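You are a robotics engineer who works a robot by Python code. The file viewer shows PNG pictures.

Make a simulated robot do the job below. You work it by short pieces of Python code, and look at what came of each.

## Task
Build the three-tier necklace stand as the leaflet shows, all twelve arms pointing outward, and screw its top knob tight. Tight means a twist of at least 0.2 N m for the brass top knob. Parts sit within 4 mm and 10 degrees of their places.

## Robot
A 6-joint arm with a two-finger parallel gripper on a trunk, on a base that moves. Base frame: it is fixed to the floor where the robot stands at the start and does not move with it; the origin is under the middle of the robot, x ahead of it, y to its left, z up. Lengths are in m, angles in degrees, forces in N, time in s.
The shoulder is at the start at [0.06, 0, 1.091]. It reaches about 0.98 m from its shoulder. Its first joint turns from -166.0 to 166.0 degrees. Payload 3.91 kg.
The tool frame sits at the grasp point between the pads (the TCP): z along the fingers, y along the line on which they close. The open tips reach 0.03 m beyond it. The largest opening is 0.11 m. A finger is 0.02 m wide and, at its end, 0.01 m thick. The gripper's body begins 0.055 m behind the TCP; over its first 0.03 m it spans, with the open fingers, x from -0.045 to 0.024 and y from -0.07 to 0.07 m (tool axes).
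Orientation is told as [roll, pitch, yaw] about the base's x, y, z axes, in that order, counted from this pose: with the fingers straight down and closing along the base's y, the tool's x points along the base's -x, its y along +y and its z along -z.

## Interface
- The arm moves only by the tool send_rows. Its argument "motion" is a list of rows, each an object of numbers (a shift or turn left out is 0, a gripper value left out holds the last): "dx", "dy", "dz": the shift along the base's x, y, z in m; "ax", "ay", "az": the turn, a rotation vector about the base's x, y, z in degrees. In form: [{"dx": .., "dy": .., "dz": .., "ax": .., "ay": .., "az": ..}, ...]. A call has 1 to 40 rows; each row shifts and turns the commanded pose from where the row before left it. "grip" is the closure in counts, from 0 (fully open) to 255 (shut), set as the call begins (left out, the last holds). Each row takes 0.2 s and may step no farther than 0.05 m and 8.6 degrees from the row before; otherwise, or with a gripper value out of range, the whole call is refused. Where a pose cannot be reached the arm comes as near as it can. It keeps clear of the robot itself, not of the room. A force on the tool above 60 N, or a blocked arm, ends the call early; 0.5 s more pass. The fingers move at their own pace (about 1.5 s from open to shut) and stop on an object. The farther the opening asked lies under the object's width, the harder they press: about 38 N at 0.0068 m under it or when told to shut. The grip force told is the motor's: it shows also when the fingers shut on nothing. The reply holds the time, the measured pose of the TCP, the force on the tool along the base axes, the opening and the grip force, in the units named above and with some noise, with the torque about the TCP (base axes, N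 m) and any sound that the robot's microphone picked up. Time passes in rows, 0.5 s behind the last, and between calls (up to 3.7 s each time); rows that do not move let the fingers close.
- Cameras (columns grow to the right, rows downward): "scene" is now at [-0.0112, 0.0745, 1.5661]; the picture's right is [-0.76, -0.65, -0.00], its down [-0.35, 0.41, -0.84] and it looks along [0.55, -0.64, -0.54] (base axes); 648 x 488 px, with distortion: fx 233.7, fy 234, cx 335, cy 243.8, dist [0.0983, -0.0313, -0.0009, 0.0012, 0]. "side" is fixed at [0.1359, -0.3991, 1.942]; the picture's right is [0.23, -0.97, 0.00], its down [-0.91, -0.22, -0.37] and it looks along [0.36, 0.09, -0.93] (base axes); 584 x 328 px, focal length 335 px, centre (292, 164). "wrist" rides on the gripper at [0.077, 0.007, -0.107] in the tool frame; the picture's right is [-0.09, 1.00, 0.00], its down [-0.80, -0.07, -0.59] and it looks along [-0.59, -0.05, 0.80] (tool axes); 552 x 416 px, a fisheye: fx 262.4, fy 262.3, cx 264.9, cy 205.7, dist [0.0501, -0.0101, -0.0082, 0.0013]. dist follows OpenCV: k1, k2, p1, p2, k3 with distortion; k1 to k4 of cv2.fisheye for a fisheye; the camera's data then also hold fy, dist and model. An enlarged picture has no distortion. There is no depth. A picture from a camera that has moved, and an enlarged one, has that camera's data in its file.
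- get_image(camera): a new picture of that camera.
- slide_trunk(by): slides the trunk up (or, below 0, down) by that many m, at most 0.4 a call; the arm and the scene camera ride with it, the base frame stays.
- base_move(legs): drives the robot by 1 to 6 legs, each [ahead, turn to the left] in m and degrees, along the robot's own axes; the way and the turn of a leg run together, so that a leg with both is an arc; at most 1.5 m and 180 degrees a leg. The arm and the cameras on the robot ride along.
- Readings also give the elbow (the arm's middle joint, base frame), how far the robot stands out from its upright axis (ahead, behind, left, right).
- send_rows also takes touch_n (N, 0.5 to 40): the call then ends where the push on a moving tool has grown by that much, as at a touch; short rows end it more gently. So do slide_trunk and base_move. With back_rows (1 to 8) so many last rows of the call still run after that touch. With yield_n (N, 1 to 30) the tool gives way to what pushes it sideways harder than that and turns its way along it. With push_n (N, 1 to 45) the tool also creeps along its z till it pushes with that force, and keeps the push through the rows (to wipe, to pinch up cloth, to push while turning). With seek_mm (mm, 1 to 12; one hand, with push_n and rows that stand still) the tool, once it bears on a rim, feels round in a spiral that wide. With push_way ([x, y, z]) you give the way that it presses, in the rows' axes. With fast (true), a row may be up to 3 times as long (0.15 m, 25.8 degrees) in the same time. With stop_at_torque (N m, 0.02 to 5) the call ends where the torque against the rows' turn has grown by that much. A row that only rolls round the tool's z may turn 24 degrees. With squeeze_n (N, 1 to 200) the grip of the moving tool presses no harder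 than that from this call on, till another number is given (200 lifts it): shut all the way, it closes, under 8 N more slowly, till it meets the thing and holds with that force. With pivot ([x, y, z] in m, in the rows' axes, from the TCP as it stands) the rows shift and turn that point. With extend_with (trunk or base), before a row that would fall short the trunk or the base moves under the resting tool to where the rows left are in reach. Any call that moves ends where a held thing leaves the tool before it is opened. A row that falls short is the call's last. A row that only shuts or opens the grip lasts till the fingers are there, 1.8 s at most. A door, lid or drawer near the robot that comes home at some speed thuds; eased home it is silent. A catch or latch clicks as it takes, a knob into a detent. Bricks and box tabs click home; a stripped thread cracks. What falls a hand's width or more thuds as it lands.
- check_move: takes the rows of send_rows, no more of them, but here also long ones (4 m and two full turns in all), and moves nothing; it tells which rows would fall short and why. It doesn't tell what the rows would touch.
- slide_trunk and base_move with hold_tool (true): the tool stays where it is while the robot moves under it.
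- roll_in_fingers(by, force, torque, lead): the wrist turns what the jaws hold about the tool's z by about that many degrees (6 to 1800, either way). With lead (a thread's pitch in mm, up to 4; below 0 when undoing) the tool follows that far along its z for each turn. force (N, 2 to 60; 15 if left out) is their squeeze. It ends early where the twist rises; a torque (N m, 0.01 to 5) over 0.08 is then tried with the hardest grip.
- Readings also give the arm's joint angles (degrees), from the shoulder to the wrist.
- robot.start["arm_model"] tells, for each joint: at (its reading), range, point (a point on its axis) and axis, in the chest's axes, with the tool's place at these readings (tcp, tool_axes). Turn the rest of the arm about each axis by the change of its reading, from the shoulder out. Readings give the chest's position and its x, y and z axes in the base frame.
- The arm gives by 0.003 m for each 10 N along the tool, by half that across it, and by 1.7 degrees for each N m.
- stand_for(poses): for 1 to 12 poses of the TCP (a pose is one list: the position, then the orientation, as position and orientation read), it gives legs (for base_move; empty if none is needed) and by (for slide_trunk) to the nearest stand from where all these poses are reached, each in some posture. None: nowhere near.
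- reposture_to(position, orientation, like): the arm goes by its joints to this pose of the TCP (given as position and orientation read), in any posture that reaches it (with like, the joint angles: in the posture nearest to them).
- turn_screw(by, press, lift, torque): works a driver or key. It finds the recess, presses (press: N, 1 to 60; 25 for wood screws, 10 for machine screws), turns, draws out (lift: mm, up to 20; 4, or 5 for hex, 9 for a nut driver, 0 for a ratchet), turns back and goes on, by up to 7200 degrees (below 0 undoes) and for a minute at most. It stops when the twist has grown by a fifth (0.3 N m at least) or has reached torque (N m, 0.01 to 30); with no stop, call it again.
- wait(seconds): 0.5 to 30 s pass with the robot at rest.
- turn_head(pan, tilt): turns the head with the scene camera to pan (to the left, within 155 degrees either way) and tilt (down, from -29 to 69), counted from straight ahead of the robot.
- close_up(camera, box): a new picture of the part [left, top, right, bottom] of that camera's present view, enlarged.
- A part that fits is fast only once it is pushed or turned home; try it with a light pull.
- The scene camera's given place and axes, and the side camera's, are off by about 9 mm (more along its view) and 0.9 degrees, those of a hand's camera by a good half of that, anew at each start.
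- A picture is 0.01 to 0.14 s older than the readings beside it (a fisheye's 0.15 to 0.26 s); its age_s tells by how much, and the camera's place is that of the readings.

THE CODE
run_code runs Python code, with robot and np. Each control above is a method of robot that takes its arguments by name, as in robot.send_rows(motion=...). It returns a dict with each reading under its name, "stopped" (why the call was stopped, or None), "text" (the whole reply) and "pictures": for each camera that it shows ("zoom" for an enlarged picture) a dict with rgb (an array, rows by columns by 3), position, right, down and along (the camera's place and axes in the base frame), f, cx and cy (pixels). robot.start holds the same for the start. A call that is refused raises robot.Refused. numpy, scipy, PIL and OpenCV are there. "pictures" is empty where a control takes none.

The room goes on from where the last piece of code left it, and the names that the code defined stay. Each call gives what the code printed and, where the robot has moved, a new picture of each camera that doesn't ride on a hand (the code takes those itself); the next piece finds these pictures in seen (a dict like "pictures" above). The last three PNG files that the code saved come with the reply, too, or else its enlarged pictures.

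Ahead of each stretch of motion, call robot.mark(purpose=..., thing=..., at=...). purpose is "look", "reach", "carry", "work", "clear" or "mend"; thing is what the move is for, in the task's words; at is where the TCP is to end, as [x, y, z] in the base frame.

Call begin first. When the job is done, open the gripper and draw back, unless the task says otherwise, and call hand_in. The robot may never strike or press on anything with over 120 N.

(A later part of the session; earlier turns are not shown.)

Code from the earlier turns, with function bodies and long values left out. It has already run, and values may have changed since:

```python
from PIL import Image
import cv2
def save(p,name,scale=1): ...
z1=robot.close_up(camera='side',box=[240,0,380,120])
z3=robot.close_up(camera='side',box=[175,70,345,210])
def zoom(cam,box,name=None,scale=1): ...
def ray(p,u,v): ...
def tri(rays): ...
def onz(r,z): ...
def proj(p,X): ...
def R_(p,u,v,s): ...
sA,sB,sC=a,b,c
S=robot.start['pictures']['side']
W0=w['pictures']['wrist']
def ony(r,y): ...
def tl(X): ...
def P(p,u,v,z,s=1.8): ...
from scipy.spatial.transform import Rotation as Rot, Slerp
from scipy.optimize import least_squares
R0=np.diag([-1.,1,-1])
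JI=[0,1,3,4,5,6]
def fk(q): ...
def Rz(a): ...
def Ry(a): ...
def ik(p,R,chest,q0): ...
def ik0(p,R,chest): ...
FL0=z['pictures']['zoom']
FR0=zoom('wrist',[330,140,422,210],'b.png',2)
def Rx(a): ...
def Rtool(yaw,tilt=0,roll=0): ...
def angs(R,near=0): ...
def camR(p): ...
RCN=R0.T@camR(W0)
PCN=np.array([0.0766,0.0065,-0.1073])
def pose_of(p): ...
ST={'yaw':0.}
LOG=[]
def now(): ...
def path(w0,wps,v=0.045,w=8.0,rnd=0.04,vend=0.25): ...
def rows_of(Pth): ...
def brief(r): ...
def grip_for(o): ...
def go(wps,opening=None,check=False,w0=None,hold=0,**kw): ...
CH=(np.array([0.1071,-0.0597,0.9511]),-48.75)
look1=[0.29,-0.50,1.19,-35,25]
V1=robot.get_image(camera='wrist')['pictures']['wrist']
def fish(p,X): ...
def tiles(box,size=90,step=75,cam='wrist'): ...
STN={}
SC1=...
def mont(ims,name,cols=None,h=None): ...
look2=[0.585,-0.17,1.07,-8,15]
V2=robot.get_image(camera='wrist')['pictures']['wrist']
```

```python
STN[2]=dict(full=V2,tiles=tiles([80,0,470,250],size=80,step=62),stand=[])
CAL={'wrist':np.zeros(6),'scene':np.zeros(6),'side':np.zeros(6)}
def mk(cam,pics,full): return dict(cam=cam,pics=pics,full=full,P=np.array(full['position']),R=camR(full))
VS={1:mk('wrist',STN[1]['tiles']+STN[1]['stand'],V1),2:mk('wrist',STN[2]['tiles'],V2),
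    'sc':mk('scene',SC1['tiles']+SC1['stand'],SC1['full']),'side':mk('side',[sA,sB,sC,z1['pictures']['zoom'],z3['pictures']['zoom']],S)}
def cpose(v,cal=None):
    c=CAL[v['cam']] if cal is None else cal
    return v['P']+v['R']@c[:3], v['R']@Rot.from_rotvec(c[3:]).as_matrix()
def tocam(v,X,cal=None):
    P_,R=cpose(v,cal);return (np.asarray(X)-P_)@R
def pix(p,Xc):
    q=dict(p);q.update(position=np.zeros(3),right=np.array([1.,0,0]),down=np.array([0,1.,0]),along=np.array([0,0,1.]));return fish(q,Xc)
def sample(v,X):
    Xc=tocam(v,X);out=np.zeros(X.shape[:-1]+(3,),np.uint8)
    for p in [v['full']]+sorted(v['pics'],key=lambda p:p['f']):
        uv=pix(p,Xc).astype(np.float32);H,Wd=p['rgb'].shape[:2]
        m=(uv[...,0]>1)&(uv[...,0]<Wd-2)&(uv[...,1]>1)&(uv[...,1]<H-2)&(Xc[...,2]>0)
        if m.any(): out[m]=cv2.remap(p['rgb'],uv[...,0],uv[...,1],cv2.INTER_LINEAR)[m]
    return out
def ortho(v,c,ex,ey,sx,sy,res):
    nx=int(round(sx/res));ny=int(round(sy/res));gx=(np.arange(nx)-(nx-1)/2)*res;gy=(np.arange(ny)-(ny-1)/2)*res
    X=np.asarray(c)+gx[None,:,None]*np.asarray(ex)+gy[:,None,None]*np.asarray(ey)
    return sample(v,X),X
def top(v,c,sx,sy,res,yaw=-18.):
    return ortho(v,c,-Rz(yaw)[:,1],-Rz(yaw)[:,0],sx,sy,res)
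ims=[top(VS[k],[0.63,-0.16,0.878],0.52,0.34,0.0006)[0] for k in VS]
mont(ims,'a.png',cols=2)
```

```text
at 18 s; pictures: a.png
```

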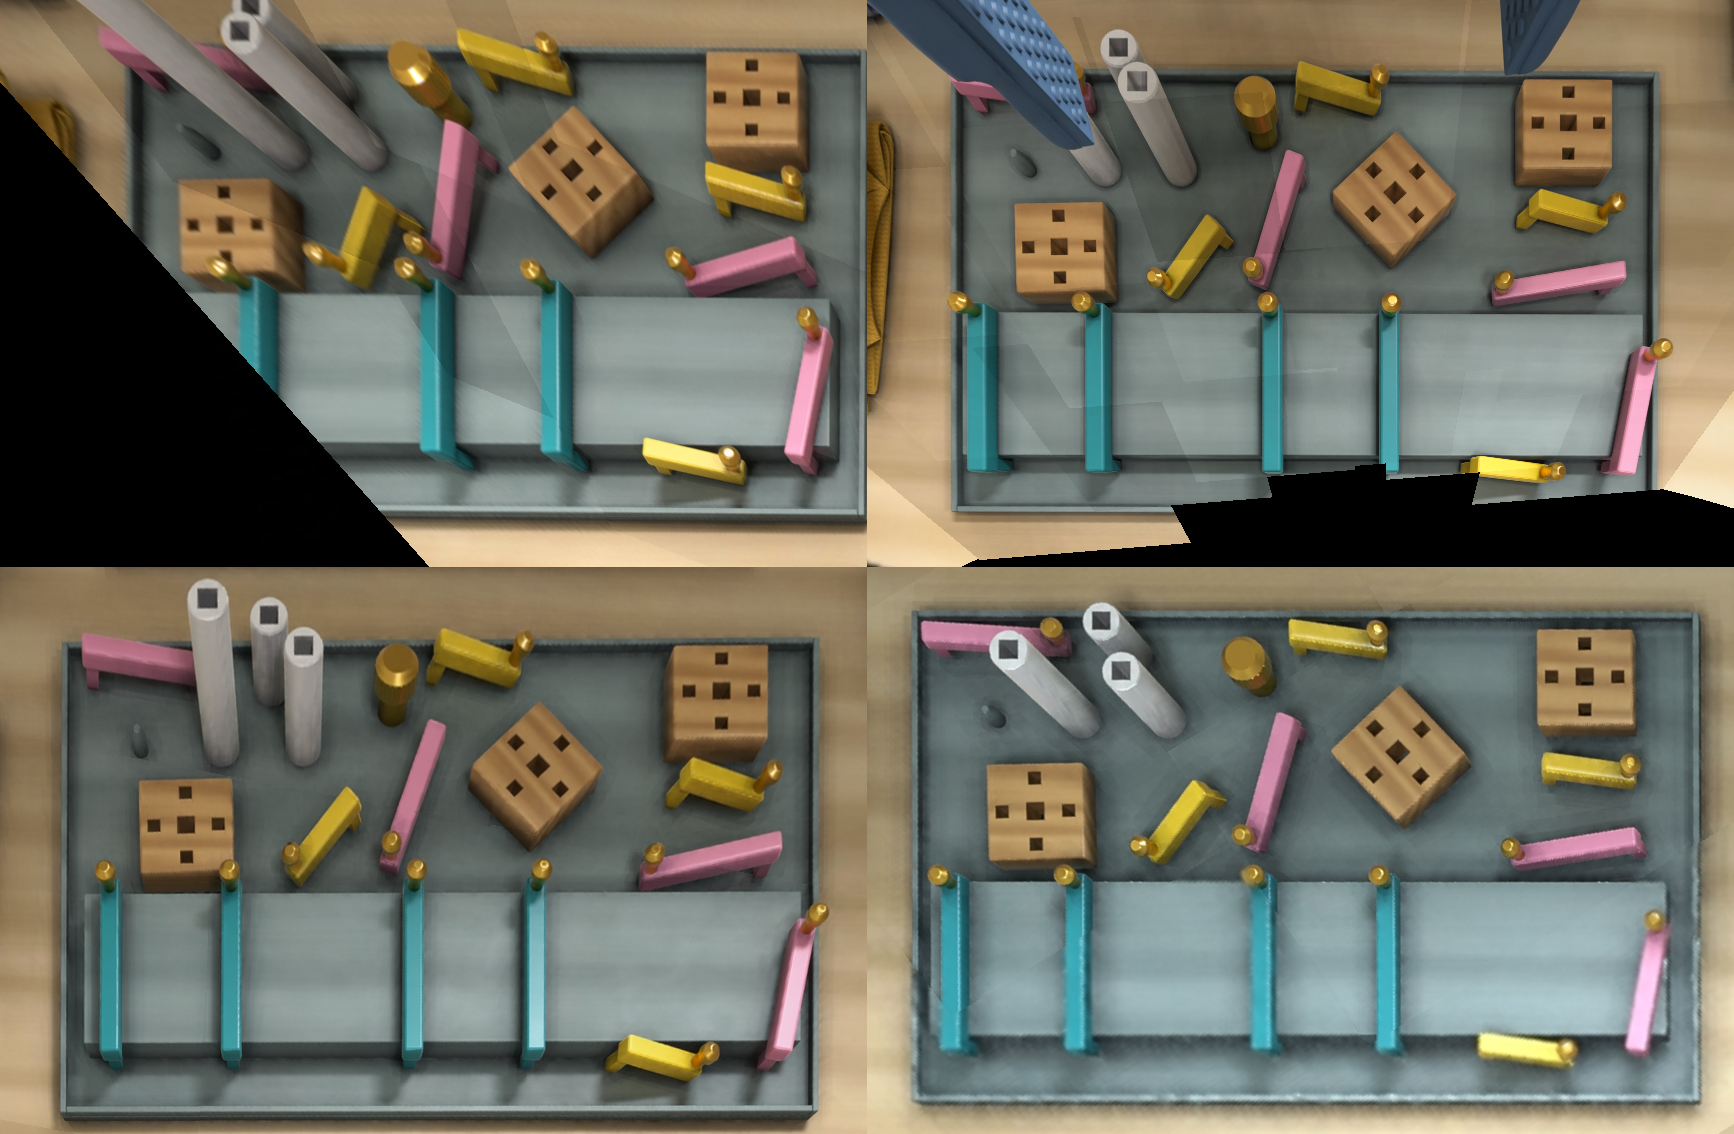

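```python
from scipy import ndimage as ndi
Xg=top(VS[1],[0.63,-0.16,0.878],0.52,0.34,0.0006)[1]
guess={1:[(225,224),(571,169),(751,97)],2:[(1059-867,246),(1395-867,192),(1568-867,122)],'sc':[(186,824-567),(538,765-567),(721,690-567)],'side':[(1035-867,811-567),(1397-867,751-567),(1584-867,676-567)]}
OBS=[]  # (view, point name, unit ray in camera frame, weight)
def uray(v,X): d=tocam(v,X);return d/np.linalg.norm(d)
def darkblobs(v,c,size,res=0.00012,amin=25e-6,amax=160e-6,rel=0.6):
    im,X=top(v,c,size,size,res);g=ndi.gaussian_filter(im[...,0].astype(float),1.0)
    n=g.shape[0];mid=g[n//4:3*n//4,n//4:3*n//4];hi=np.percentile(mid,65);lo=np.percentile(mid,4)
    m=g<lo+(hi-lo)*0.5;lab,k=ndi.label(m);out=[]
    for i in range(1,k+1):
        mm=ndi.binary_fill_holes(lab==i);a=mm.sum()*res*res
        if amin<a<amax and not (mm[0].any() or mm[-1].any() or mm[:,0].any() or mm[:,-1].any()):
            out.append((X[mm].mean(0),a,X[mm]));im[mm&~ndi.binary_erosion(mm)]=(0,255,0)
    return out,im
hubyaw={'A':-18,'B':-18+43,'C':-18}
ims=[]
for k in guess:
    for h,(u,v_) in zip('ABC',guess[k]):
        c=Xg[v_,u];bl,im=darkblobs(VS[k],c,0.062);ims.append(im)
        for j,off in enumerate([(0,0),(1,0),(0,1),(-1,0),(0,-1)]):
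            e=c+Rz(hubyaw[h])@np.r_[off,0]*0.0195
            cand=[b for b in bl if np.linalg.norm(b[0]-e)<0.004]
            if cand: OBS.append((k,f'hub{h}{j}',uray(VS[k],cand[0][0]),1.));
        print(k,h,[round(np.sqrt(b[1])*1000,2) for b in bl])
mont(ims,'a.png',cols=6,h=280)
# leaflet plane guess
L0=np.array([0.835,-0.225,0.86]);tiltL=20
ex=-Rz(-18)[:,1];up=Rz(-18)@np.array([np.sin(np.radians(tiltL)),0,np.cos(np.radians(tiltL))])
mont([ortho(VS[k],L0+up*0.14,ex,-up,0.5,0.36,0.0006)[0] for k in VS],'b.png',cols=2)
```

```text
1 A [np.float64(8.14), np.float64(9.7), np.float64(6.73), np.float64(6.82)]
1 B [np.float64(7.06), np.float64(6.89), np.float64(9.83), np.float64(7.08), np.float64(6.85)]
1 C [np.float64(7.19), np.float64(10.07), np.float64(7.2), np.float64(7.22), np.float64(7.25)]
2 A [np.float64(7.39), np.float64(10.07), np.float64(7.31), np.float64(7.33), np.float64(7.31)]
2 B [np.float64(7.25), np.float64(7.13), np.float64(9.84), np.float64(7.22), np.float64(7.0)]
2 C [np.float64(7.09), np.float64(9.83), np.float64(7.09), np.float64(7.07), np.float64(7.18)]
sc A [np.float64(7.69), np.float64(10.42), np.float64(7.61), np.float64(7.6), np.float64(7.58)]
sc B [np.float64(7.38), np.float64(7.33), np.float64(10.22), np.float64(7.4), np.float64(7.23)]
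sc C [np.float64(7.35), np.float64(10.3), np.float64(7.35), np.float64(7.39), np.float64(7.44)]
side A [np.float64(7.85), np.float64(10.71), np.float64(7.64), np.float64(7.74), np.float64(7.7)]
side B [np.float64(7.66), np.float64(7.64), np.float64(10.59), np.float64(7.65), np.float64(7.49)]
side C [np.float64(7.73), np.float64(10.74), np.float64(7.7), np.float64(7.73), np.float64(7.68)]
at 18 s; pictures: a.png, b.png
```

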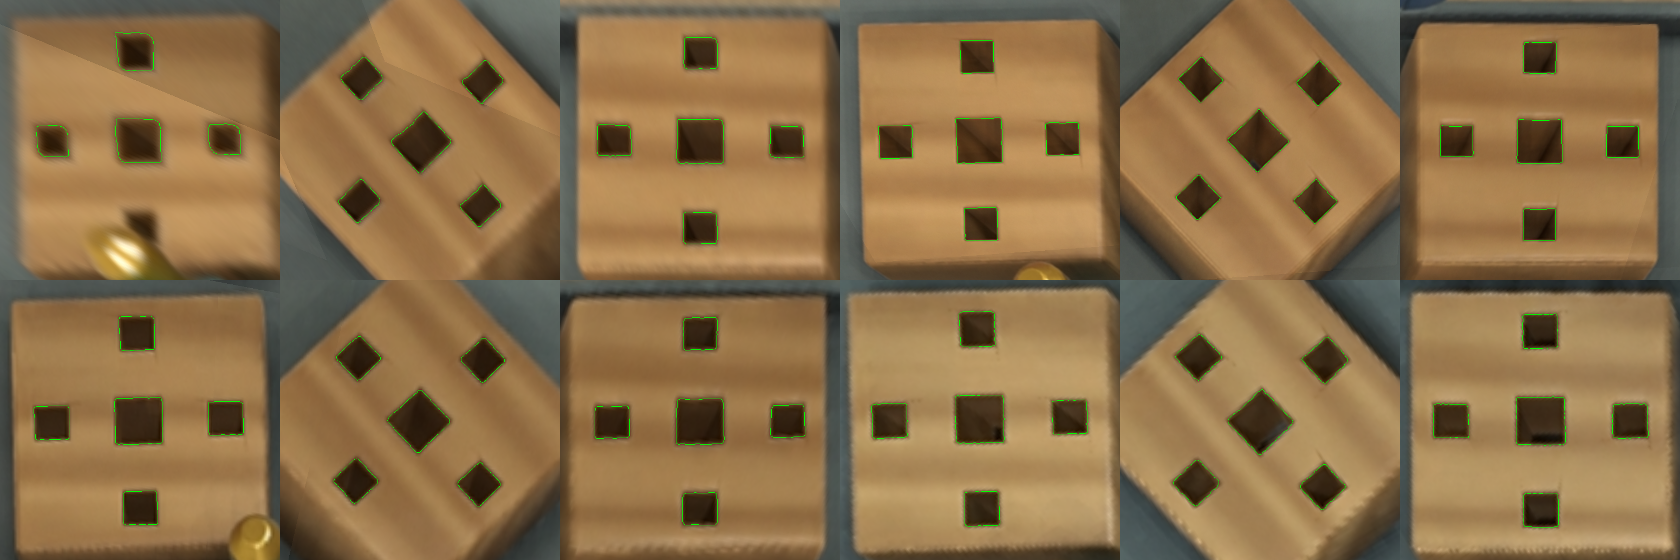

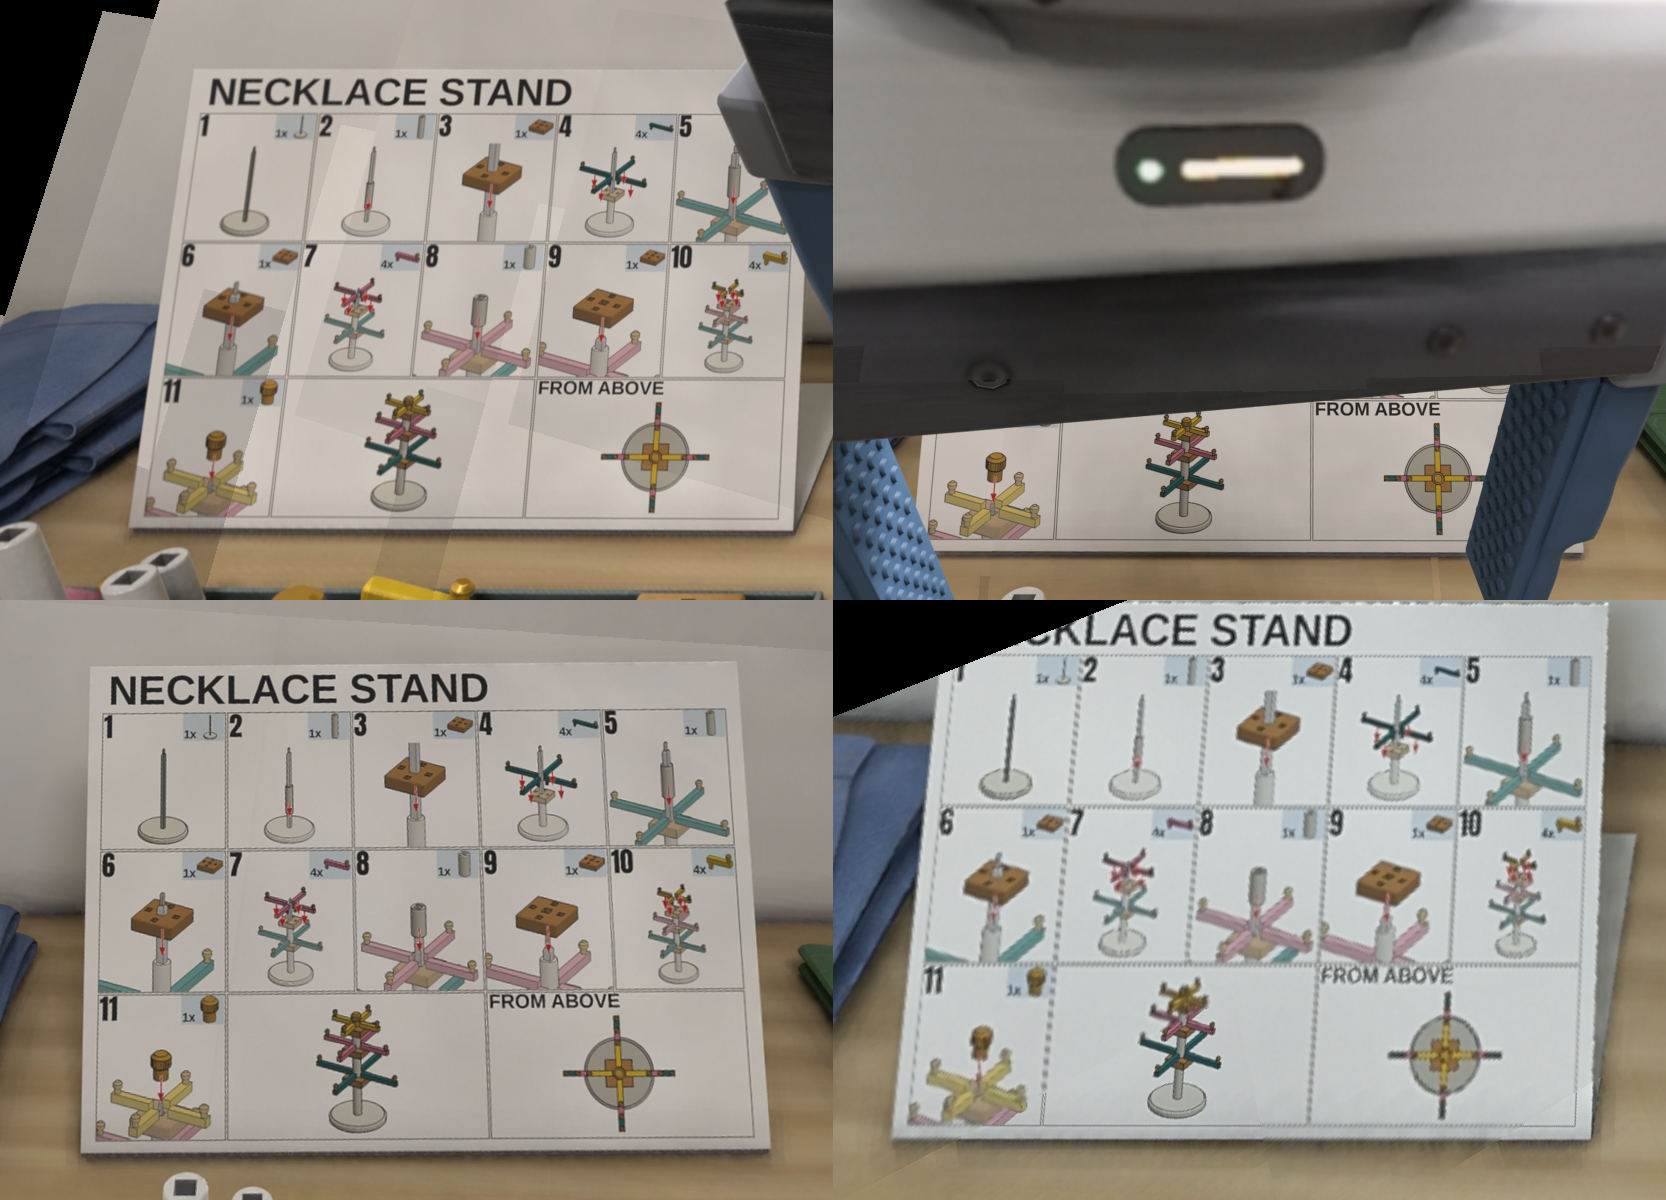

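```python
OBS=[o for o in OBS if not (o[0]==1 and o[1].startswith('hubA') and o[1]!='hubA0')]
LC=L0+up*0.14;LRES=0.0004
def lview(k): return ortho(VS[k],LC,ex,-up,0.5,0.36,LRES)
refim,refX=lview('sc');refg=cv2.cvtColor(refim,cv2.COLOR_RGB2GRAY)
mask=np.zeros_like(refg);mask[120:800,170:1080]=255
LP=cv2.goodFeaturesToTrack(cv2.GaussianBlur(refg,(0,0),2),45,0.05,60,mask=mask,blockSize=15)[:,0].astype(int)
sift=cv2.SIFT_create();kr,dr=sift.detectAndCompute(refg,mask)
def hp(g): g=g.astype(np.float32);return cv2.GaussianBlur(g,(0,0),1.2)-cv2.GaussianBlur(g,(0,0),8)
def planeX(u,v_,shape): return LC+(u-(shape[1]-1)/2)*LRES*ex+(v_-(shape[0]-1)/2)*LRES*(-up)
def leafobs(k):
    im,X=lview(k);g=cv2.cvtColor(im,cv2.COLOR_RGB2GRAY);kp,de=sift.detectAndCompute(g,None)
    if de is None: return 0
    ms=[m for m,n in cv2.BFMatcher().knnMatch(dr,de,k=2) if m.distance<0.75*n.distance]
    if len(ms)<12: return 0
    H,inl=cv2.findHomography(np.float32([kr[m.queryIdx].pt for m in ms]),np.float32([kp[m.trainIdx].pt for m in ms]),cv2.RANSAC,2.5)
    if H is None or inl.sum()<10: return 0
    wg=cv2.warpPerspective(g,H,g.shape[::-1],flags=cv2.WARP_INVERSE_MAP|cv2.INTER_LINEAR);A=hp(refg);B=hp(wg);n=0
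    for i,(u,v_) in enumerate(LP):
        T=A[v_-22:v_+23,u-22:u+23];Sx=B[v_-30:v_+31,u-30:u+31];cc=cv2.matchTemplate(Sx,T,cv2.TM_CCOEFF_NORMED)
        j,i2=np.unravel_index(cc.argmax(),cc.shape)
        if cc.max()<0.85 or min(j,i2)<1 or max(j,i2)>15: continue
        du=i2-8+0.5*(cc[j,i2-1]-cc[j,i2+1])/(cc[j,i2-1]-2*cc[j,i2]+cc[j,i2+1]);dv=j-8+0.5*(cc[j-1,i2]-cc[j+1,i2])/(cc[j-1,i2]-2*cc[j,i2]+cc[j+1,i2])
        q=H@np.array([u+du,v_+dv,1]);OBS.append((k,f'L{i}',uray(VS[k],planeX(q[0]/q[2],q[1]/q[2],g.shape)),1.));n+=1
    return n
for i,(u,v_) in enumerate(LP): OBS.append(('sc',f'L{i}',uray(VS['sc'],refX[v_,u]),1.))
print([leafobs(k) for k in (1,2,'side')])
def cray(p,u,v_,s=1):
    u=(u+.5)/s-.5;v_=(v_+.5)/s-.5
    d=np.array([(u-p['cx'])/p['f'],(v_-p['cy'])/p['f'],1]);return d/np.linalg.norm(d)
OBS+=[(1,'stud',cray(STN[1]['stand'][2],1372-1104,393.5),1.),('sc','stud',cray(SC1['stand'][1],1102-648,93),0.5),('side','stud',cray(sC,728,82,1.8),1.)]
FING=[(cray(FL0,697,529,2),-1,1,0.11),(cray(FL0,777,797,2),-1,-1,0.11),(cray(FR0,291,410,2),1,1,0.11),(cray(FR0,252,665,2),1,-1,0.11)]
PT={}
def bundle(verbose=True,sp=0.0003,sr=0.0005,usef=1.):
    cnt={}
    for o in OBS: cnt[o[1]]=cnt.get(o[1],0)+1
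    obs=[o for o in OBS if cnt[o[1]]>=2];names=sorted({o[1] for o in obs});vk=[k for k in VS if any(o[0]==k for o in obs)]
    for n in names:
        if n not in PT: PT[n]=tri([(cpose(VS[o[0]])[0],cpose(VS[o[0]])[1]@o[2]) for o in obs if o[1]==n])[0]
    cams=list(CAL);vi=np.array([vk.index(o[0]) for o in obs]);pi=np.array([names.index(o[1]) for o in obs]);D=np.array([o[2] for o in obs]);Wt=np.array([o[3] for o in obs])
    E1=np.cross(D,[0,1,0]);E1/=np.linalg.norm(E1,axis=1)[:,None];E2=np.cross(D,E1)
    hubi=[i for i,n in enumerate(names) if n.startswith('hub')]
    def f(x,split=False):
        cal={c:x[6*i:6*i+6] for i,c in enumerate(cams)};dv=x[18:18+6*len(vk)].reshape(-1,6);fg=x[18+6*len(vk):22+6*len(vk)];X=x[22+6*len(vk):].reshape(-1,3)
        PR=[cpose(VS[k],cal[VS[k]['cam']]+dv[i]) for i,k in enumerate(vk)];Pp=np.array([a for a,b in PR])[vi];Rr=np.array([b for a,b in PR])[vi]
        Xc=np.einsum('ni,nij->nj',X[pi]-Pp,Rr);Xc/=np.linalg.norm(Xc,axis=1)[:,None]
        e=np.c_[(Xc*E1).sum(1),(Xc*E2).sum(1)]*Wt[:,None]/0.0004
        c=cal['wrist'];Pc=PCN+RCN@c[:3];Rc=RCN@Rot.from_rotvec(c[3:]).as_matrix();ef=[]
        for d,sy,sx,op in FING:
            Xf=(np.array([sx*fg[0],sy*(op/2+fg[2]),fg[1]])-Pc)@Rc;ef+=list(np.cross(Xf/np.linalg.norm(Xf),d)[:2]/0.001*usef)
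        pr=np.r_[x[:18]/np.tile([.008]*3+[.016]*3,3),(dv/np.array([sp]*3+[sr]*3)).ravel(),(fg[:3]-[0.0095,0.03,0])/[0.0007,0.0007,0.0003],fg[3],(X[hubi,2]-X[hubi,2].mean())/0.0002]
        if split: return e,np.array(ef),dv,fg
        return np.r_[e.ravel(),ef,pr]
    x0=np.r_[np.concatenate([CAL[c] for c in cams]),np.zeros(6*len(vk)),0.0095,0.03,0,0,np.concatenate([PT[n] for n in names])]
    r=least_squares(f,x0,loss='soft_l1',f_scale=2.,x_scale=0.001,max_nfev=30);x=r.x
    for i,c in enumerate(cams): CAL[c]=x[6*i:6*i+6].copy()
    for n,X in zip(names,x[22+6*len(vk):].reshape(-1,3)): PT[n]=X.copy()
    e,ef,dv,fg=f(x,True);cov=np.linalg.inv(r.jac.T@r.jac);sd=np.sqrt(np.diag(cov))
    if verbose:
        for i,c in enumerate(cams): print(c,'mm',np.round(CAL[c][:3]*1e3,2),'deg',np.round(np.degrees(CAL[c][3:]),3),'sd',np.round(sd[6*i:6*i+3]*1e3,2),np.round(np.degrees(sd[6*i+3:6*i+6]),3))
        for i,k in enumerate(vk): print(' view',k,(vi==i).sum(),'rms',np.round(np.sqrt((e[vi==i]**2).mean()),2),'dv',np.round(dv[i,:3]*1e3,2),np.round(np.degrees(dv[i,3:]),3))
        print('fing',np.round(ef,1),fg[:3])
        print('bad',[(o[0],o[1],np.round(ee,1)) for o,ee in zip(obs,e) if np.abs(ee).max()>3])
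bundle()
for n in PT:
    if not n.startswith('L'): print(n,PT[n])
```

```text
[44, 8, 43]
wrist mm [ -3.85   0.94 -11.87] deg [ 0.395  0.061 -0.219] sd [0.57 1.03 1.46] [0.204 0.177 0.099]
scene mm [ 1.58 -2.35 -4.1 ] deg [ 0.063 -0.37   0.321] sd [2.19 1.73 2.11] [0.201 0.175 0.129]
side mm [-1.12 -1.14  0.68] deg [-0.175  0.53   0.168] sd [2.79 3.33 2.43] [0.214 0.135 0.166]
 view 1 56 rms 1.15 dv [-0.12 -0.11 -3.77] [ 0.114  0.09  -0.121]
 view 2 23 rms 0.3 dv [-0.81  5.72  2.7 ] [-0.112 -0.105  0.091]
 view sc 61 rms 0.44 dv [ 0.04 -0.02 -0.01] [-0.005 -0.012  0.007]
 view side 59 rms 0.53 dv [-0.08 -0.04 -0.02] [-0.007  0.015  0.002]
fing [ 0.4 -0.3 -2.1 -0.2 -1.  -0.   1.1 -0.8] [ 0.0094  0.0282 -0.0001]
bad [(1, 'L5', array([ 7.5, -0.2])), (1, 'L9', array([ 9. , -0.1])), ('side', 'L39', array([ 3.5, -0.2]))]
hubA0 [ 0.7091 -0.0229  0.8628]
hubA1 [ 0.7283 -0.0286  0.8629]
hubA2 [ 0.7148 -0.0036  0.8629]
hubA3 [ 0.6897 -0.017   0.8629]
hubA4 [ 0.7032 -0.0421  0.8629]
hubB0 [ 0.6751 -0.2425  0.8628]
hubB1 [ 0.6933 -0.2338  0.8628]
hubB2 [ 0.6666 -0.2245  0.8628]
hubB3 [ 0.6569 -0.2511  0.8628]
hubB4 [ 0.6837 -0.2606  0.8629]
hubC0 [ 0.6834 -0.3645  0.8629]
hubC1 [ 0.7027 -0.3708  0.8629]
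hubC2 [ 0.6897 -0.3454  0.8629]
hubC3 [ 0.6644 -0.3583  0.863 ]
hubC4 [ 0.6772 -0.3836  0.8629]
stud [ 0.4011 -0.5867  1.1268]
at 18 s; pictures: none, as the robot has not moved
```

```python
Vn=robot.get_image(camera='wrist')['pictures']['wrist']
print(V2['position'],Vn['position'],Vn['age_s'])
def shift(a,b): return cv2.phaseCorrelate(cv2.cvtColor(a,cv2.COLOR_RGB2GRAY).astype(np.float32),cv2.cvtColor(b,cv2.COLOR_RGB2GRAY).astype(np.float32))
print(shift(V2['rgb'][20:150,120:340],Vn['rgb'][20:150,120:340]))
za=zoom('wrist',[190,90,270,170])
r=robot.wait(seconds=0.5);brief(r)
zb=zoom('wrist',[190,90,270,170]);print(zb['position'],za['along'],zb['along'],shift(za['rgb'],zb['rgb']))
# consistency between the full fisheye and its tiles
v=VS[2];a1=top(dict(v,pics=[]),PT['hubB0'],.1,.1,.0003)[0];a2=top(v,PT['hubB0'],.1,.1,.0003)[0];print(shift(a1,a2))
a1=top(dict(v,pics=[]),PT['hubA0'],.1,.1,.0003)[0];a2=top(v,PT['hubA0'],.1,.1,.0003)[0];print(shift(a1,a2))
```

```text
[ 0.4834 -0.1464  1.1533] [ 0.4834 -0.1464  1.1533] 0.228
((0.510432565652934, 0.5001235030806868), 0.9989581193335262)
t 18.7 pos [0.5834, -0.1698, 1.0693] ori [-0.2, -15.1, -8.4] F [0.1, -0.3, -0.1] T [-0.03, 0.05, -0.01] open 0.1099 gf 0.2 j [-40.3, -1.7, 0.0, 110.5, -0.2, 56.1, 0.1] stop None
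   >> ['mean force: [0.11, 0.24, 0.15]']
[ 0.4835 -0.1466  1.1531] [ 0.7642 -0.1691 -0.6225] [ 0.7646 -0.1684 -0.6222] ((-5.6245495633666565, -0.5613350503443257), 0.8171791518911903)
((-0.09318100621308645, -0.08638657424634744), 0.3780323066240476)
((-0.07570295797344784, -0.045367196976542346), 0.3197508086098565)
at 19 s; pictures: scene, side, 098_zoom.png, 100_zoom.png
```

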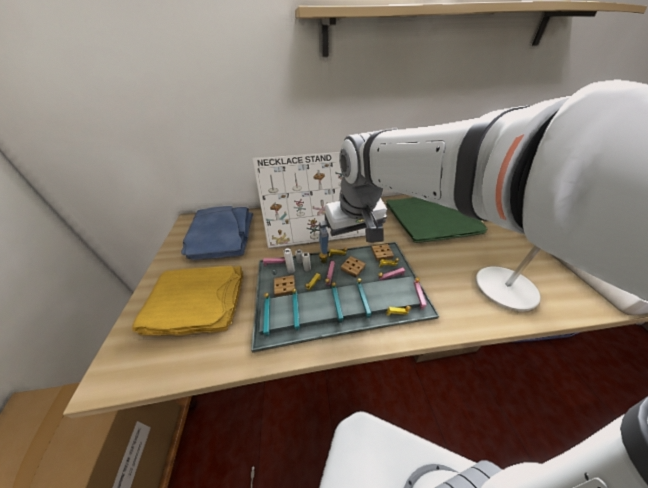

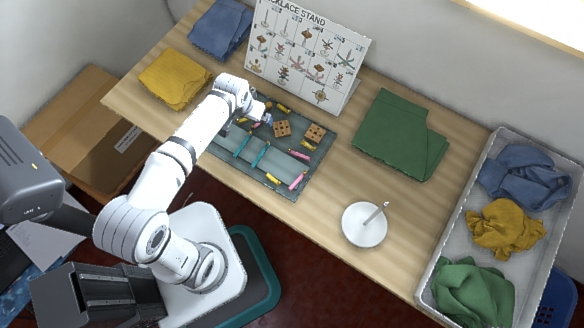

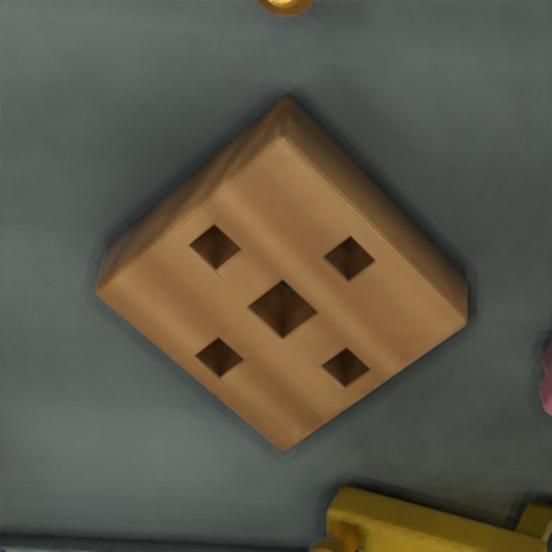

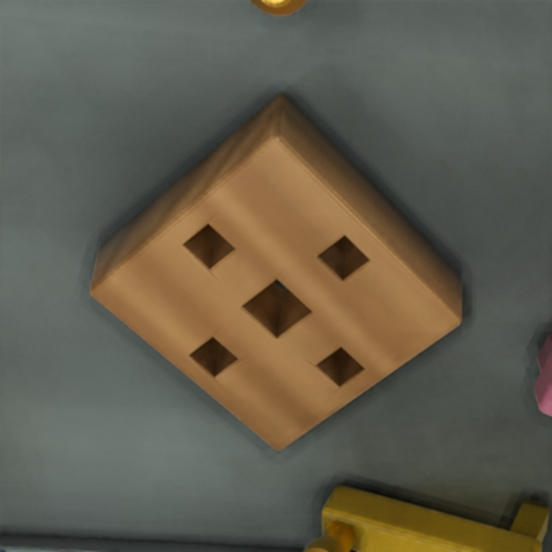

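```python
def station(key,box=None,size=80,step=62,extra=[]):
    full=robot.get_image(camera='wrist')['pictures']['wrist']
    VS[key]=mk('wrist',(tiles(box,size,step) if box else [])+[zoom('wrist',b) for b in extra],full);return VS[key]
station(2,[80,0,470,250])
OBS=[o for o in OBS if o[0]!=2 and not (o[0]==1 and o[1] in('L5','L9'))]
def hubobs(k,hs='ABC',tol=0.004):
    ims=[]
    for h in hs:
        bl,im=darkblobs(VS[k],PT[f'hub{h}0'],0.075);ims.append(im)
        big=[b for b in bl if 85e-6<b[1]<135e-6]
        if not big: print('no centre',h);continue
        off=big[0][0]-PT[f'hub{h}0']
        for j in range(5):
            cand=[b for b in bl if np.linalg.norm(b[0]-off-PT[f'hub{h}{j}'])<0.002 and b[1]>45e-6]
            if cand: OBS.append((k,f'hub{h}{j}',uray(VS[k],cand[0][0]),1.))
        print(k,h,'off',off*1e3,[float(round(np.sqrt(b[1])*1000,2)) for b in bl])
    return ims
hubobs(2)
CALb={k:v.copy() for k,v in CAL.items()}
for k in CAL: CAL[k]=np.zeros(6)
print(leafobs(2))
CAL=CALb
VSIG={1:(0.0015,0.002)}
FS={}
def bundle(verbose=True,sp=0.0003,sr=0.0005,usef=1.,sf=1e-5,skip=()):
    cnt={}
    ob0=[o for o in OBS if o[0] not in skip]
    for o in ob0: cnt[o[1]]=cnt.get(o[1],0)+1
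    obs=[o for o in ob0 if cnt[o[1]]>=2];names=sorted({o[1] for o in obs});vk=[k for k in VS if any(o[0]==k for o in obs)]
    for n in names:
        if n not in PT: PT[n]=tri([(cpose(VS[o[0]])[0],cpose(VS[o[0]])[1]@o[2]) for o in obs if o[1]==n])[0]
    cams=list(CAL);vi=np.array([vk.index(o[0]) for o in obs]);pi=np.array([names.index(o[1]) for o in obs]);D=np.array([o[2] for o in obs]);Wt=np.array([o[3] for o in obs],float)
    ci=np.array([cams.index(VS[o[0]]['cam']) for o in obs])
    E1=np.cross(D,[0,1,0]);E1/=np.linalg.norm(E1,axis=1)[:,None];E2=np.cross(D,E1)
    hubi=[i for i,n in enumerate(names) if n.startswith('hub')];nv=len(vk);o1=18+6*nv;o2=o1+6
    SG=np.array([[VSIG.get(k,(sp,sr))[0]]*3+[VSIG.get(k,(sp,sr))[1]]*3 for k in vk])
    def f(x,split=False):
        cal={c:x[6*i:6*i+6] for i,c in enumerate(cams)};dv=x[18:o1].reshape(-1,6);fg=x[o1:o1+3];fs=x[o1+3:o2];X=x[o2:].reshape(-1,3)
        PR=[cpose(VS[k],cal[VS[k]['cam']]+dv[i]) for i,k in enumerate(vk)];Pp=np.array([a for a,b in PR])[vi];Rr=np.array([b for a,b in PR])[vi]
        Xc=np.einsum('ni,nij->nj',X[pi]-Pp,Rr);Xc[:,:2]*=(1+fs[ci])[:,None];Xc/=np.linalg.norm(Xc,axis=1)[:,None]
        e=np.c_[(Xc*E1).sum(1),(Xc*E2).sum(1)]*Wt[:,None]/0.0003
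        c=cal['wrist'];Pc=PCN+RCN@c[:3];Rc=RCN@Rot.from_rotvec(c[3:]).as_matrix();ef=[]
        for d,sy,sx,op in FING:
            Xf=(np.array([sx*fg[0],sy*(op/2+fg[2]),fg[1]])-Pc)@Rc;Xf[:2]*=1+fs[0];ef+=list(np.cross(Xf/np.linalg.norm(Xf),d)[:2]/0.0015*usef)
        pr=np.r_[x[:18]/np.tile([.008]*3+[.016]*3,3),(dv/SG).ravel(),(fg-[0.0095,0.03,0])/[0.0007,0.001,0.0003],fs/sf,(X[hubi,2]-X[hubi,2].mean())/0.0002]
        if split: return e,np.array(ef),dv,fg,fs
        er=e.ravel();er=np.sign(er)*np.sqrt(8*(np.sqrt(1+er**2/4)-1))
        return np.r_[er,ef,pr]
    x0=np.r_[np.concatenate([CAL[c] for c in cams]),np.zeros(6*nv),0.0095,0.03,0,0,0,0,np.concatenate([PT[n] for n in names])]
    r=least_squares(f,x0,x_scale=0.001,max_nfev=40,diff_step=None);x=r.x
    for i,c in enumerate(cams): CAL[c]=x[6*i:6*i+6].copy()
    for n,X in zip(names,x[o2:].reshape(-1,3)): PT[n]=X.copy()
    e,ef,dv,fg,fs=f(x,True);cov=np.linalg.inv(r.jac.T@r.jac);sd=np.sqrt(np.diag(cov))
    for i,k in enumerate(vk): VS[k]['dv']=dv[i].copy()
    if verbose:
        print('cost',r.cost,'nfev',r.nfev,'fs',fs,sd[o1+3:o2])
        for i,c in enumerate(cams): print(c,'mm',np.round(CAL[c][:3]*1e3,2),'deg',np.round(np.degrees(CAL[c][3:]),3),'sd',np.round(sd[6*i:6*i+3]*1e3,2),np.round(np.degrees(sd[6*i+3:6*i+6]),3))
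        for i,k in enumerate(vk): print(' view',k,(vi==i).sum(),'rms',np.round(np.sqrt((e[vi==i]**2).mean()),2),'dv',np.round(dv[i,:3]*1e3,2),np.round(np.degrees(dv[i,3:]),3))
        print('fing',np.round(ef,1),fg)
        print('bad',[(o[0],o[1],np.round(ee,1)) for o,ee in zip(obs,e) if np.abs(ee).max()>3])
for kw in [dict(),dict(sf=0.01),dict(usef=0.01)]:
    print(kw);bundle(**kw);print(PT['hubA0'],PT['hubC0'],PT['stud'],np.linalg.norm(PT['hubB1']-PT['hubB3']))
```

```text
2 A off [-9.1086  0.5055 -0.    ] [7.85, 10.71, 7.76, 7.78, 7.8]
2 B off [-7.9559  2.6339 -0.    ] [7.8, 7.68, 10.59, 7.79, 7.56]
2 C off [-7.7225  3.8297  0.    ] [7.56, 10.51, 7.56, 7.55, 7.67]
8
{}
cost 32.130240584406764 nfev 15 fs [-0. -0.  0.] [0. 0. 0.]
wrist mm [ -4.91  -0.07 -11.19] deg [ 0.359  0.418 -0.38 ] sd [0.44 0.76 1.24] [0.17  0.137 0.09 ]
scene mm [ 7.44  1.59 -2.92] deg [-0.175 -0.779 -0.045] sd [1.49 1.65 1.71] [0.16  0.139 0.107]
side mm [-1.52 -2.62  7.66] deg [-0.494  0.376 -0.276] sd [2.15 2.93 3.16] [0.167 0.1   0.136]
 view 1 54 rms 0.23 dv [-0.19 -1.37 -2.69] [ 0.373  0.2   -0.303]
 view 2 23 rms 0.26 dv [-0.04  0.07  0.09] [-0.024 -0.012  0.007]
 view sc 59 rms 0.23 dv [ 0.01  0.   -0.  ] [-0.    -0.001 -0.   ]
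 view side 59 rms 0.3 dv [-0.   -0.    0.01] [-0.  0. -0.]
fing [-0.3 -0.2 -1.7  0.2  0.2 -0.   1.7 -0.1] [0.0095 0.0298 0.    ]
bad []
[ 0.7001 -0.0212  0.8612] [ 0.6776 -0.3604  0.8612] [ 0.4005 -0.5843  1.1239] 0.03995153530161541
{'sf': 0.01}
cost 30.833477934480037 nfev 13 fs [-0.0027 -0.0015  0.0022] [0.0018 0.003  0.0031]
wrist mm [ -4.92  -0.04 -10.7 ] deg [ 0.378  0.42  -0.363] sd [0.44 0.76 1.29] [0.17  0.137 0.091]
scene mm [ 7.35  1.4  -2.04] deg [-0.197 -0.761 -0.029] sd [1.49 1.66 2.81] [0.16  0.14  0.108]
side mm [-0.9  -2.28  5.97] deg [-0.485  0.324 -0.273] sd [2.19 3.03 4.13] [0.17  0.105 0.136]
 view 1 54 rms 0.22 dv [-0.08 -1.2  -2.53] [ 0.386  0.185 -0.311]
 view 2 23 rms 0.29 dv [-0.04  0.06  0.08] [-0.025 -0.011  0.009]
 view sc 59 rms 0.23 dv [ 0.01  0.   -0.  ] [-0.    -0.001 -0.   ]
 view side 59 rms 0.27 dv [-0.   -0.    0.01] [-0.  0. -0.]
fing [-0.2 -0.1 -1.6  0.2  0.2 -0.   1.7 -0.1] [0.0095 0.0298 0.    ]
bad []
[ 0.6996 -0.0212  0.8617] [ 0.6769 -0.36    0.8617] [ 0.4002 -0.584   1.1242] 0.03988978405064208
{'usef': 0.01}
cost 27.142135831772023 nfev 10 fs [-0. -0. -0.] [0. 0. 0.]
wrist mm [-6.38  2.16 -8.06] deg [ 0.348  0.653 -0.599] sd [4.18 3.93 5.29] [0.179 0.252 0.194]
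scene mm [ 9.12 -0.37 -1.78] deg [-0.146 -1.005 -0.267] sd [3.35 3.88 3.99] [0.168 0.238 0.22 ]
side mm [ 3.55 -5.53  5.13] deg [-0.489  0.303 -0.574] sd [4.8  4.94 5.23] [0.175 0.144 0.283]
 view 1 54 rms 0.25 dv [-0.22 -0.5  -1.05] [ 0.362  0.215 -0.248]
 view 2 23 rms 0.27 dv [-0.    0.02  0.03] [-0.022 -0.013  0.015]
 view sc 59 rms 0.22 dv [ 0.01 -0.   -0.  ] [-0.    -0.001 -0.   ]
 view side 59 rms 0.31 dv [ 0.   -0.01  0.01] [-0.     0.    -0.001]
fing [-0.1 -0.  -0.1  0.  -0.1 -0.1 -0.1 -0.1] [ 0.0095  0.03   -0.    ]
bad []
[ 0.7038 -0.0218  0.8596] [ 0.6831 -0.3626  0.8597] [ 0.4059 -0.5888  1.1238] 0.04013320785195956
at 19 s; pictures: 124_zoom.png, 125_zoom.png, 126_zoom.png
```

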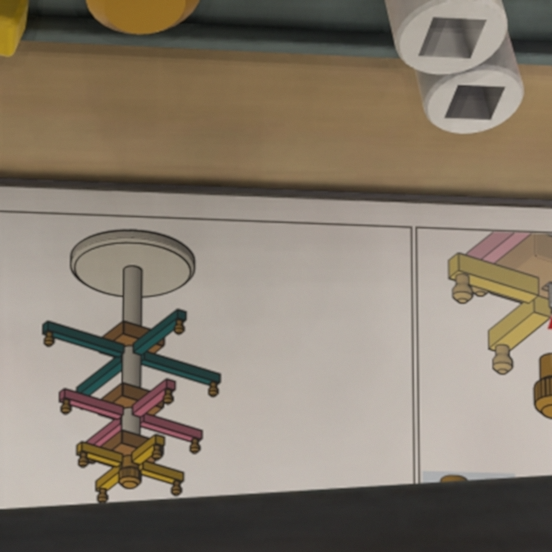

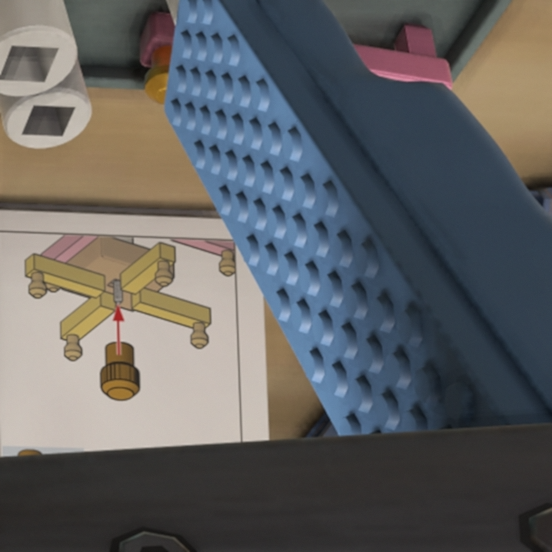

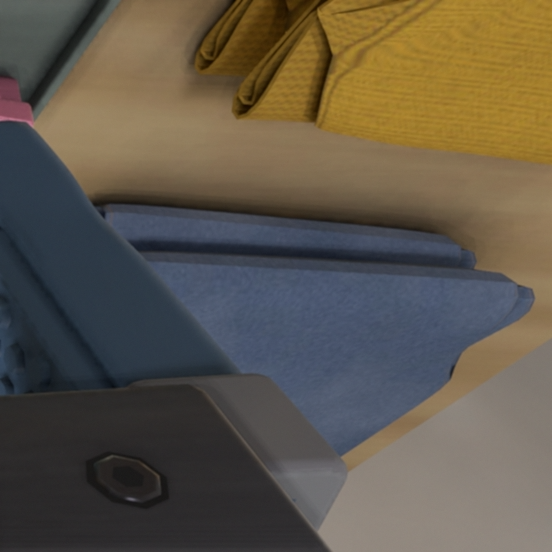

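```python
bundle(verbose=False)
def cpose(v,cal=None):
    c=CAL[v['cam']]+v.get('dv',0) if cal is None else cal
    return v['P']+v['R']@c[:3], v['R']@Rot.from_rotvec(c[3:]).as_matrix()
def wray(k,d): P_,R=cpose(VS[k]);return P_,R@d
# first guesses from the earlier rectified picture (made with zero calibration)
def old(k,u,v_): 
    d=(Xg[v_,u]-VS[k]['P'])@VS[k]['R'];return wray(k,d/np.linalg.norm(d))
SL={'long':tri([old('sc',207,598-567),old('side',1007-867,650-567)]),'mid':tri([old('sc',303,645-567),old('side',1121-867,671-567),old(1,240,32)]),'short':tri([old('sc',269,614-567),old('side',1101-867,620-567)])}
print(SL)
def sqfit(X):
    q=(X-X.mean(0))[:,:2]@np.array([1,1j]);return np.degrees(np.angle(-(q**4).sum()))/4
ims=[]
for n in SL:
    for k in (1,2,'sc','side'):
        im,X=top(VS[k],SL[n][0],0.03,0.03,0.0001);g=ndi.gaussian_filter(im.mean(2),1.5)
        rr=np.linalg.norm(X-SL[n][0],axis=2);hi=np.median(g[(rr>0.0078)&(rr<0.009)]);inn=g[rr<0.0045];lo=np.percentile(inn,85)
        lab,_=ndi.label(g<(hi+lo)/2);m=ndi.binary_fill_holes(lab==lab[150,150]);a=np.sqrt(m.sum())*0.1
        if 9.3<a<11.5 and lab[150,150]:
            print(n,k,round(a,2),X[m].mean(0),round(sqfit(X[m]),1));OBS.append((k,'sl'+n,uray(VS[k],X[m].mean(0)),0.7));im[m&~ndi.binary_erosion(m)]=(0,255,0)
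        ims.append(im)
mont(ims,'a.png',cols=4)
bundle()
for n in SL: print(n,PT['sl'+n])
for h in 'ABC':
    d=PT[f'hub{h}1']-PT[f'hub{h}3'];e=PT[f'hub{h}2']-PT[f'hub{h}4'];print(h,PT[f'hub{h}0'],np.degrees(np.arctan2(d[1],d[0])),np.degrees(np.arctan2(e[1],e[0]))-90)
```

```text
{'long': (array([ 0.7528, -0.0596,  0.9337]), [5.783099190914613e-05, 5.78309919092111e-05]), 'mid': (array([ 0.7377, -0.1092,  0.9077]), [0.0003713128318920999, 0.0001638770737965285, 0.00027706498859173814]), 'short': (array([ 0.7811, -0.1018,  0.8879]), [6.554086815536268e-05, 6.554086815525495e-05])}
long 1 10.53 [ 0.7519 -0.061   0.9337] -18.1
long sc 10.64 [ 0.7528 -0.0597  0.9337] -17.3
long side 10.64 [ 0.7533 -0.0602  0.9337] -17.7
mid 1 10.4 [ 0.738  -0.1091  0.9077] -17.9
mid 2 11.05 [ 0.738  -0.1093  0.9077] -17.6
mid sc 10.72 [ 0.7381 -0.1093  0.9077] -17.7
mid side 10.75 [ 0.7381 -0.1092  0.9077] -17.4
short 1 10.11 [ 0.7809 -0.1019  0.8879] -19.3
short 2 10.91 [ 0.7809 -0.1016  0.8879] -17.4
short sc 10.66 [ 0.7809 -0.1015  0.8879] -17.6
short side 10.66 [ 0.7809 -0.1017  0.8879] -18.1
cost 32.578295328663714 nfev 10 fs [-0. -0.  0.] [0. 0. 0.]
wrist mm [ -4.89  -0.06 -11.18] deg [ 0.363  0.413 -0.379] sd [0.44 0.76 1.24] [0.169 0.136 0.09 ]
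scene mm [ 7.42  1.56 -2.9 ] deg [-0.177 -0.776 -0.045] sd [1.48 1.64 1.71] [0.159 0.139 0.107]
side mm [-1.51 -2.63  7.7 ] deg [-0.496  0.376 -0.274] sd [2.15 2.92 3.15] [0.167 0.1   0.136]
 view 1 57 rms 0.23 dv [-0.19 -1.36 -2.68] [ 0.373  0.203 -0.304]
 view 2 25 rms 0.26 dv [-0.04  0.07  0.09] [-0.024 -0.013  0.007]
 view sc 62 rms 0.23 dv [ 0.01  0.   -0.  ] [-0.    -0.001 -0.   ]
 view side 62 rms 0.3 dv [-0.   -0.    0.01] [-0.  0. -0.]
fing [-0.3 -0.2 -1.7  0.2  0.2 -0.   1.7 -0.1] [0.0095 0.0298 0.    ]
bad []
long [ 0.7537 -0.0599  0.9327]
mid [ 0.7378 -0.1093  0.9078]
short [ 0.7812 -0.1016  0.8876]
A [ 0.7001 -0.0213  0.8612] -16.31390813254934 -16.35491863771992
B [ 0.6683 -0.2394  0.8611] 25.988042294850413 25.89810854086754
C [ 0.6776 -0.3604  0.8612] -17.518045398336874 -17.51976192852392
at 19 s; pictures: a.png
```

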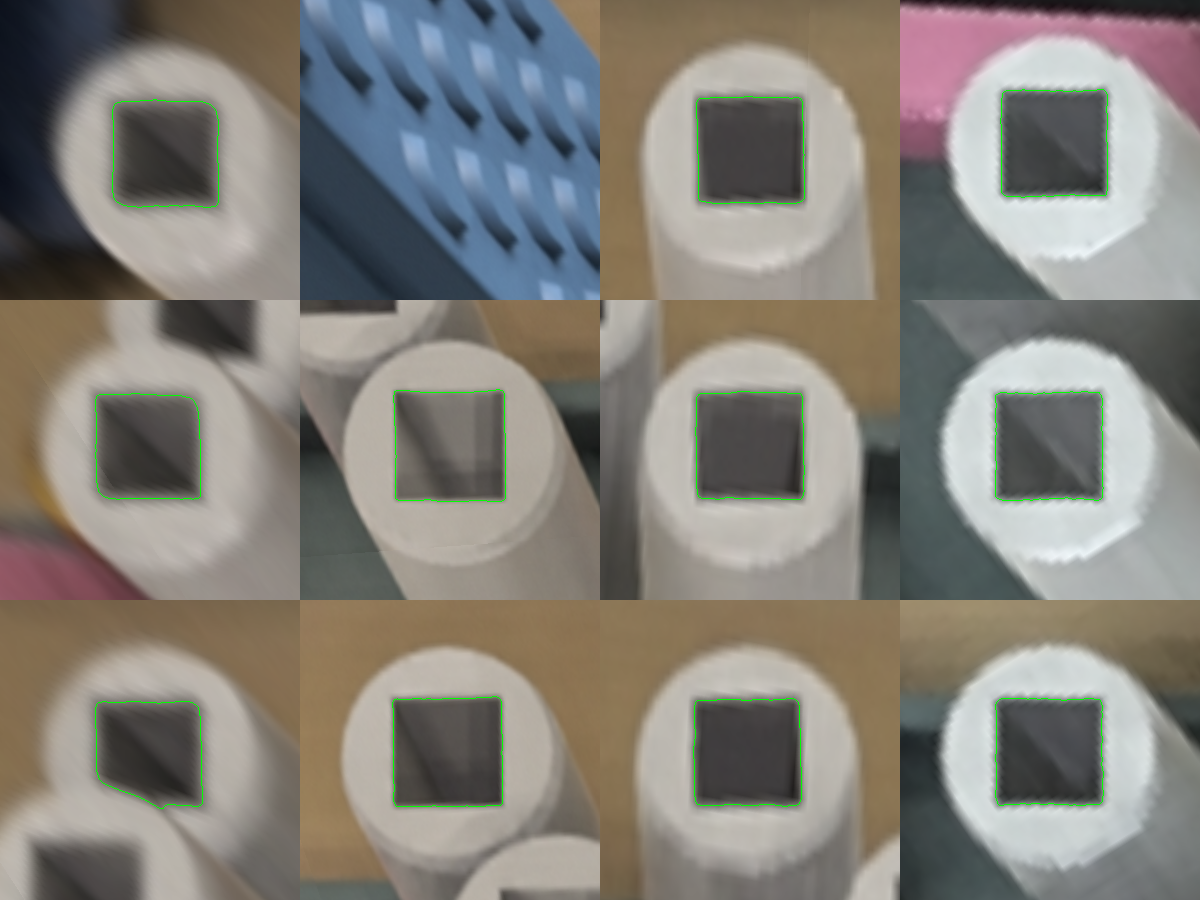

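```python
PCN=np.array([0.0768,0.0072,-0.1072])
bundle(verbose=False)
def tcp_for(G,ang,g): return np.r_[np.asarray(G)-Rtool(*ang)@np.asarray(g),np.r_[ang,0,0][:3]]
def back(w,d): w=np.array(w,float);w[:3]-=Rtool(*w[3:])[:,2]*d;return w
def upw(w,d): w=np.array(w,float);w[2]+=d;return w
gs=tcp_for(PT['sllong']-[0,0,0.02],[-17.6,45],[0,0,0.017]);pre=back(gs,0.05);print(gs,pre)
def jpath(Pth,q0=None):
    r=ST['r'];q=np.array(r['joint angles'])[JI] if q0 is None else q0;ch=(np.array(r['chest position']),-48.75);out=[]
    for w in Pth:
        q,e=ik(w[:3],Rtool(*w[3:]),ch,q);out.append(np.r_[q,e])
    return np.array(out)
Pth=go([back(gs,0.10),pre,gs],check=True);print(np.round(jpath(Pth),1))
robot.mark(purpose='reach',thing='long sleeve',at=gs[:3].tolist())
go([back(gs,0.10),pre],opening=0.036,hold=2)
v=station(3,[150,30,400,245],size=80,step=62);save(v['full'],'a.png',2)
```

```text
[  0.7425  -0.057    0.9247 -17.6     45.       0.    ] [  0.7088  -0.0463   0.9601 -17.6     45.       0.    ]
9 every row is in reach
[[-40.5  -1.6 110.6  -0.3  56.    0.2   0. ]
 [-42.3  -1.7 111.9  -1.2  52.6   3.1   0. ]
 [-45.8  -1.4 114.3  -4.1  45.7   9.8   0. ]
 [-51.4  -0.2 117.3 -12.5  35.9  23.5   0. ]
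 [-57.7   2.7 119.6 -30.9  27.6  47.5   0. ]
 [-63.1   7.4 120.3 -57.8  24.7  79.3   0. ]
 [-63.   13.1 118.6 -71.1  23.2  93.3   0. ]
 [-61.5  17.3 116.7 -76.6  21.6  98.1   0. ]
 [-60.6  20.1 115.2 -80.2  20.6 101.3   0. ]
 [-60.1  21.6 114.3 -82.1  20.2 102.9   0. ]]
t 20.7 pos [0.7103, -0.0501, 0.962] ori [0.0, -45.0, -17.3] F [0.4, -1.1, -0.4] T [0.0, 0.01, -0.01] open 0.0354 gf 0.0 j [-61.9, 14.4, 0.0, 118.1, -73.2, 22.0, 94.4] stop None
   >> ['mean force: [0.39, 0.08, -0.25]', "joints allow a turn about the tool's z of: [80.0, -270.0]"]
   at [  0.709   -0.0483   0.9607 -16.935   44.8639  -0.2279] err mm/deg [ 0.16 -1.99  0.62  0.67 -0.14 -0.23]
at 21 s; pictures: scene, side, a.png
```

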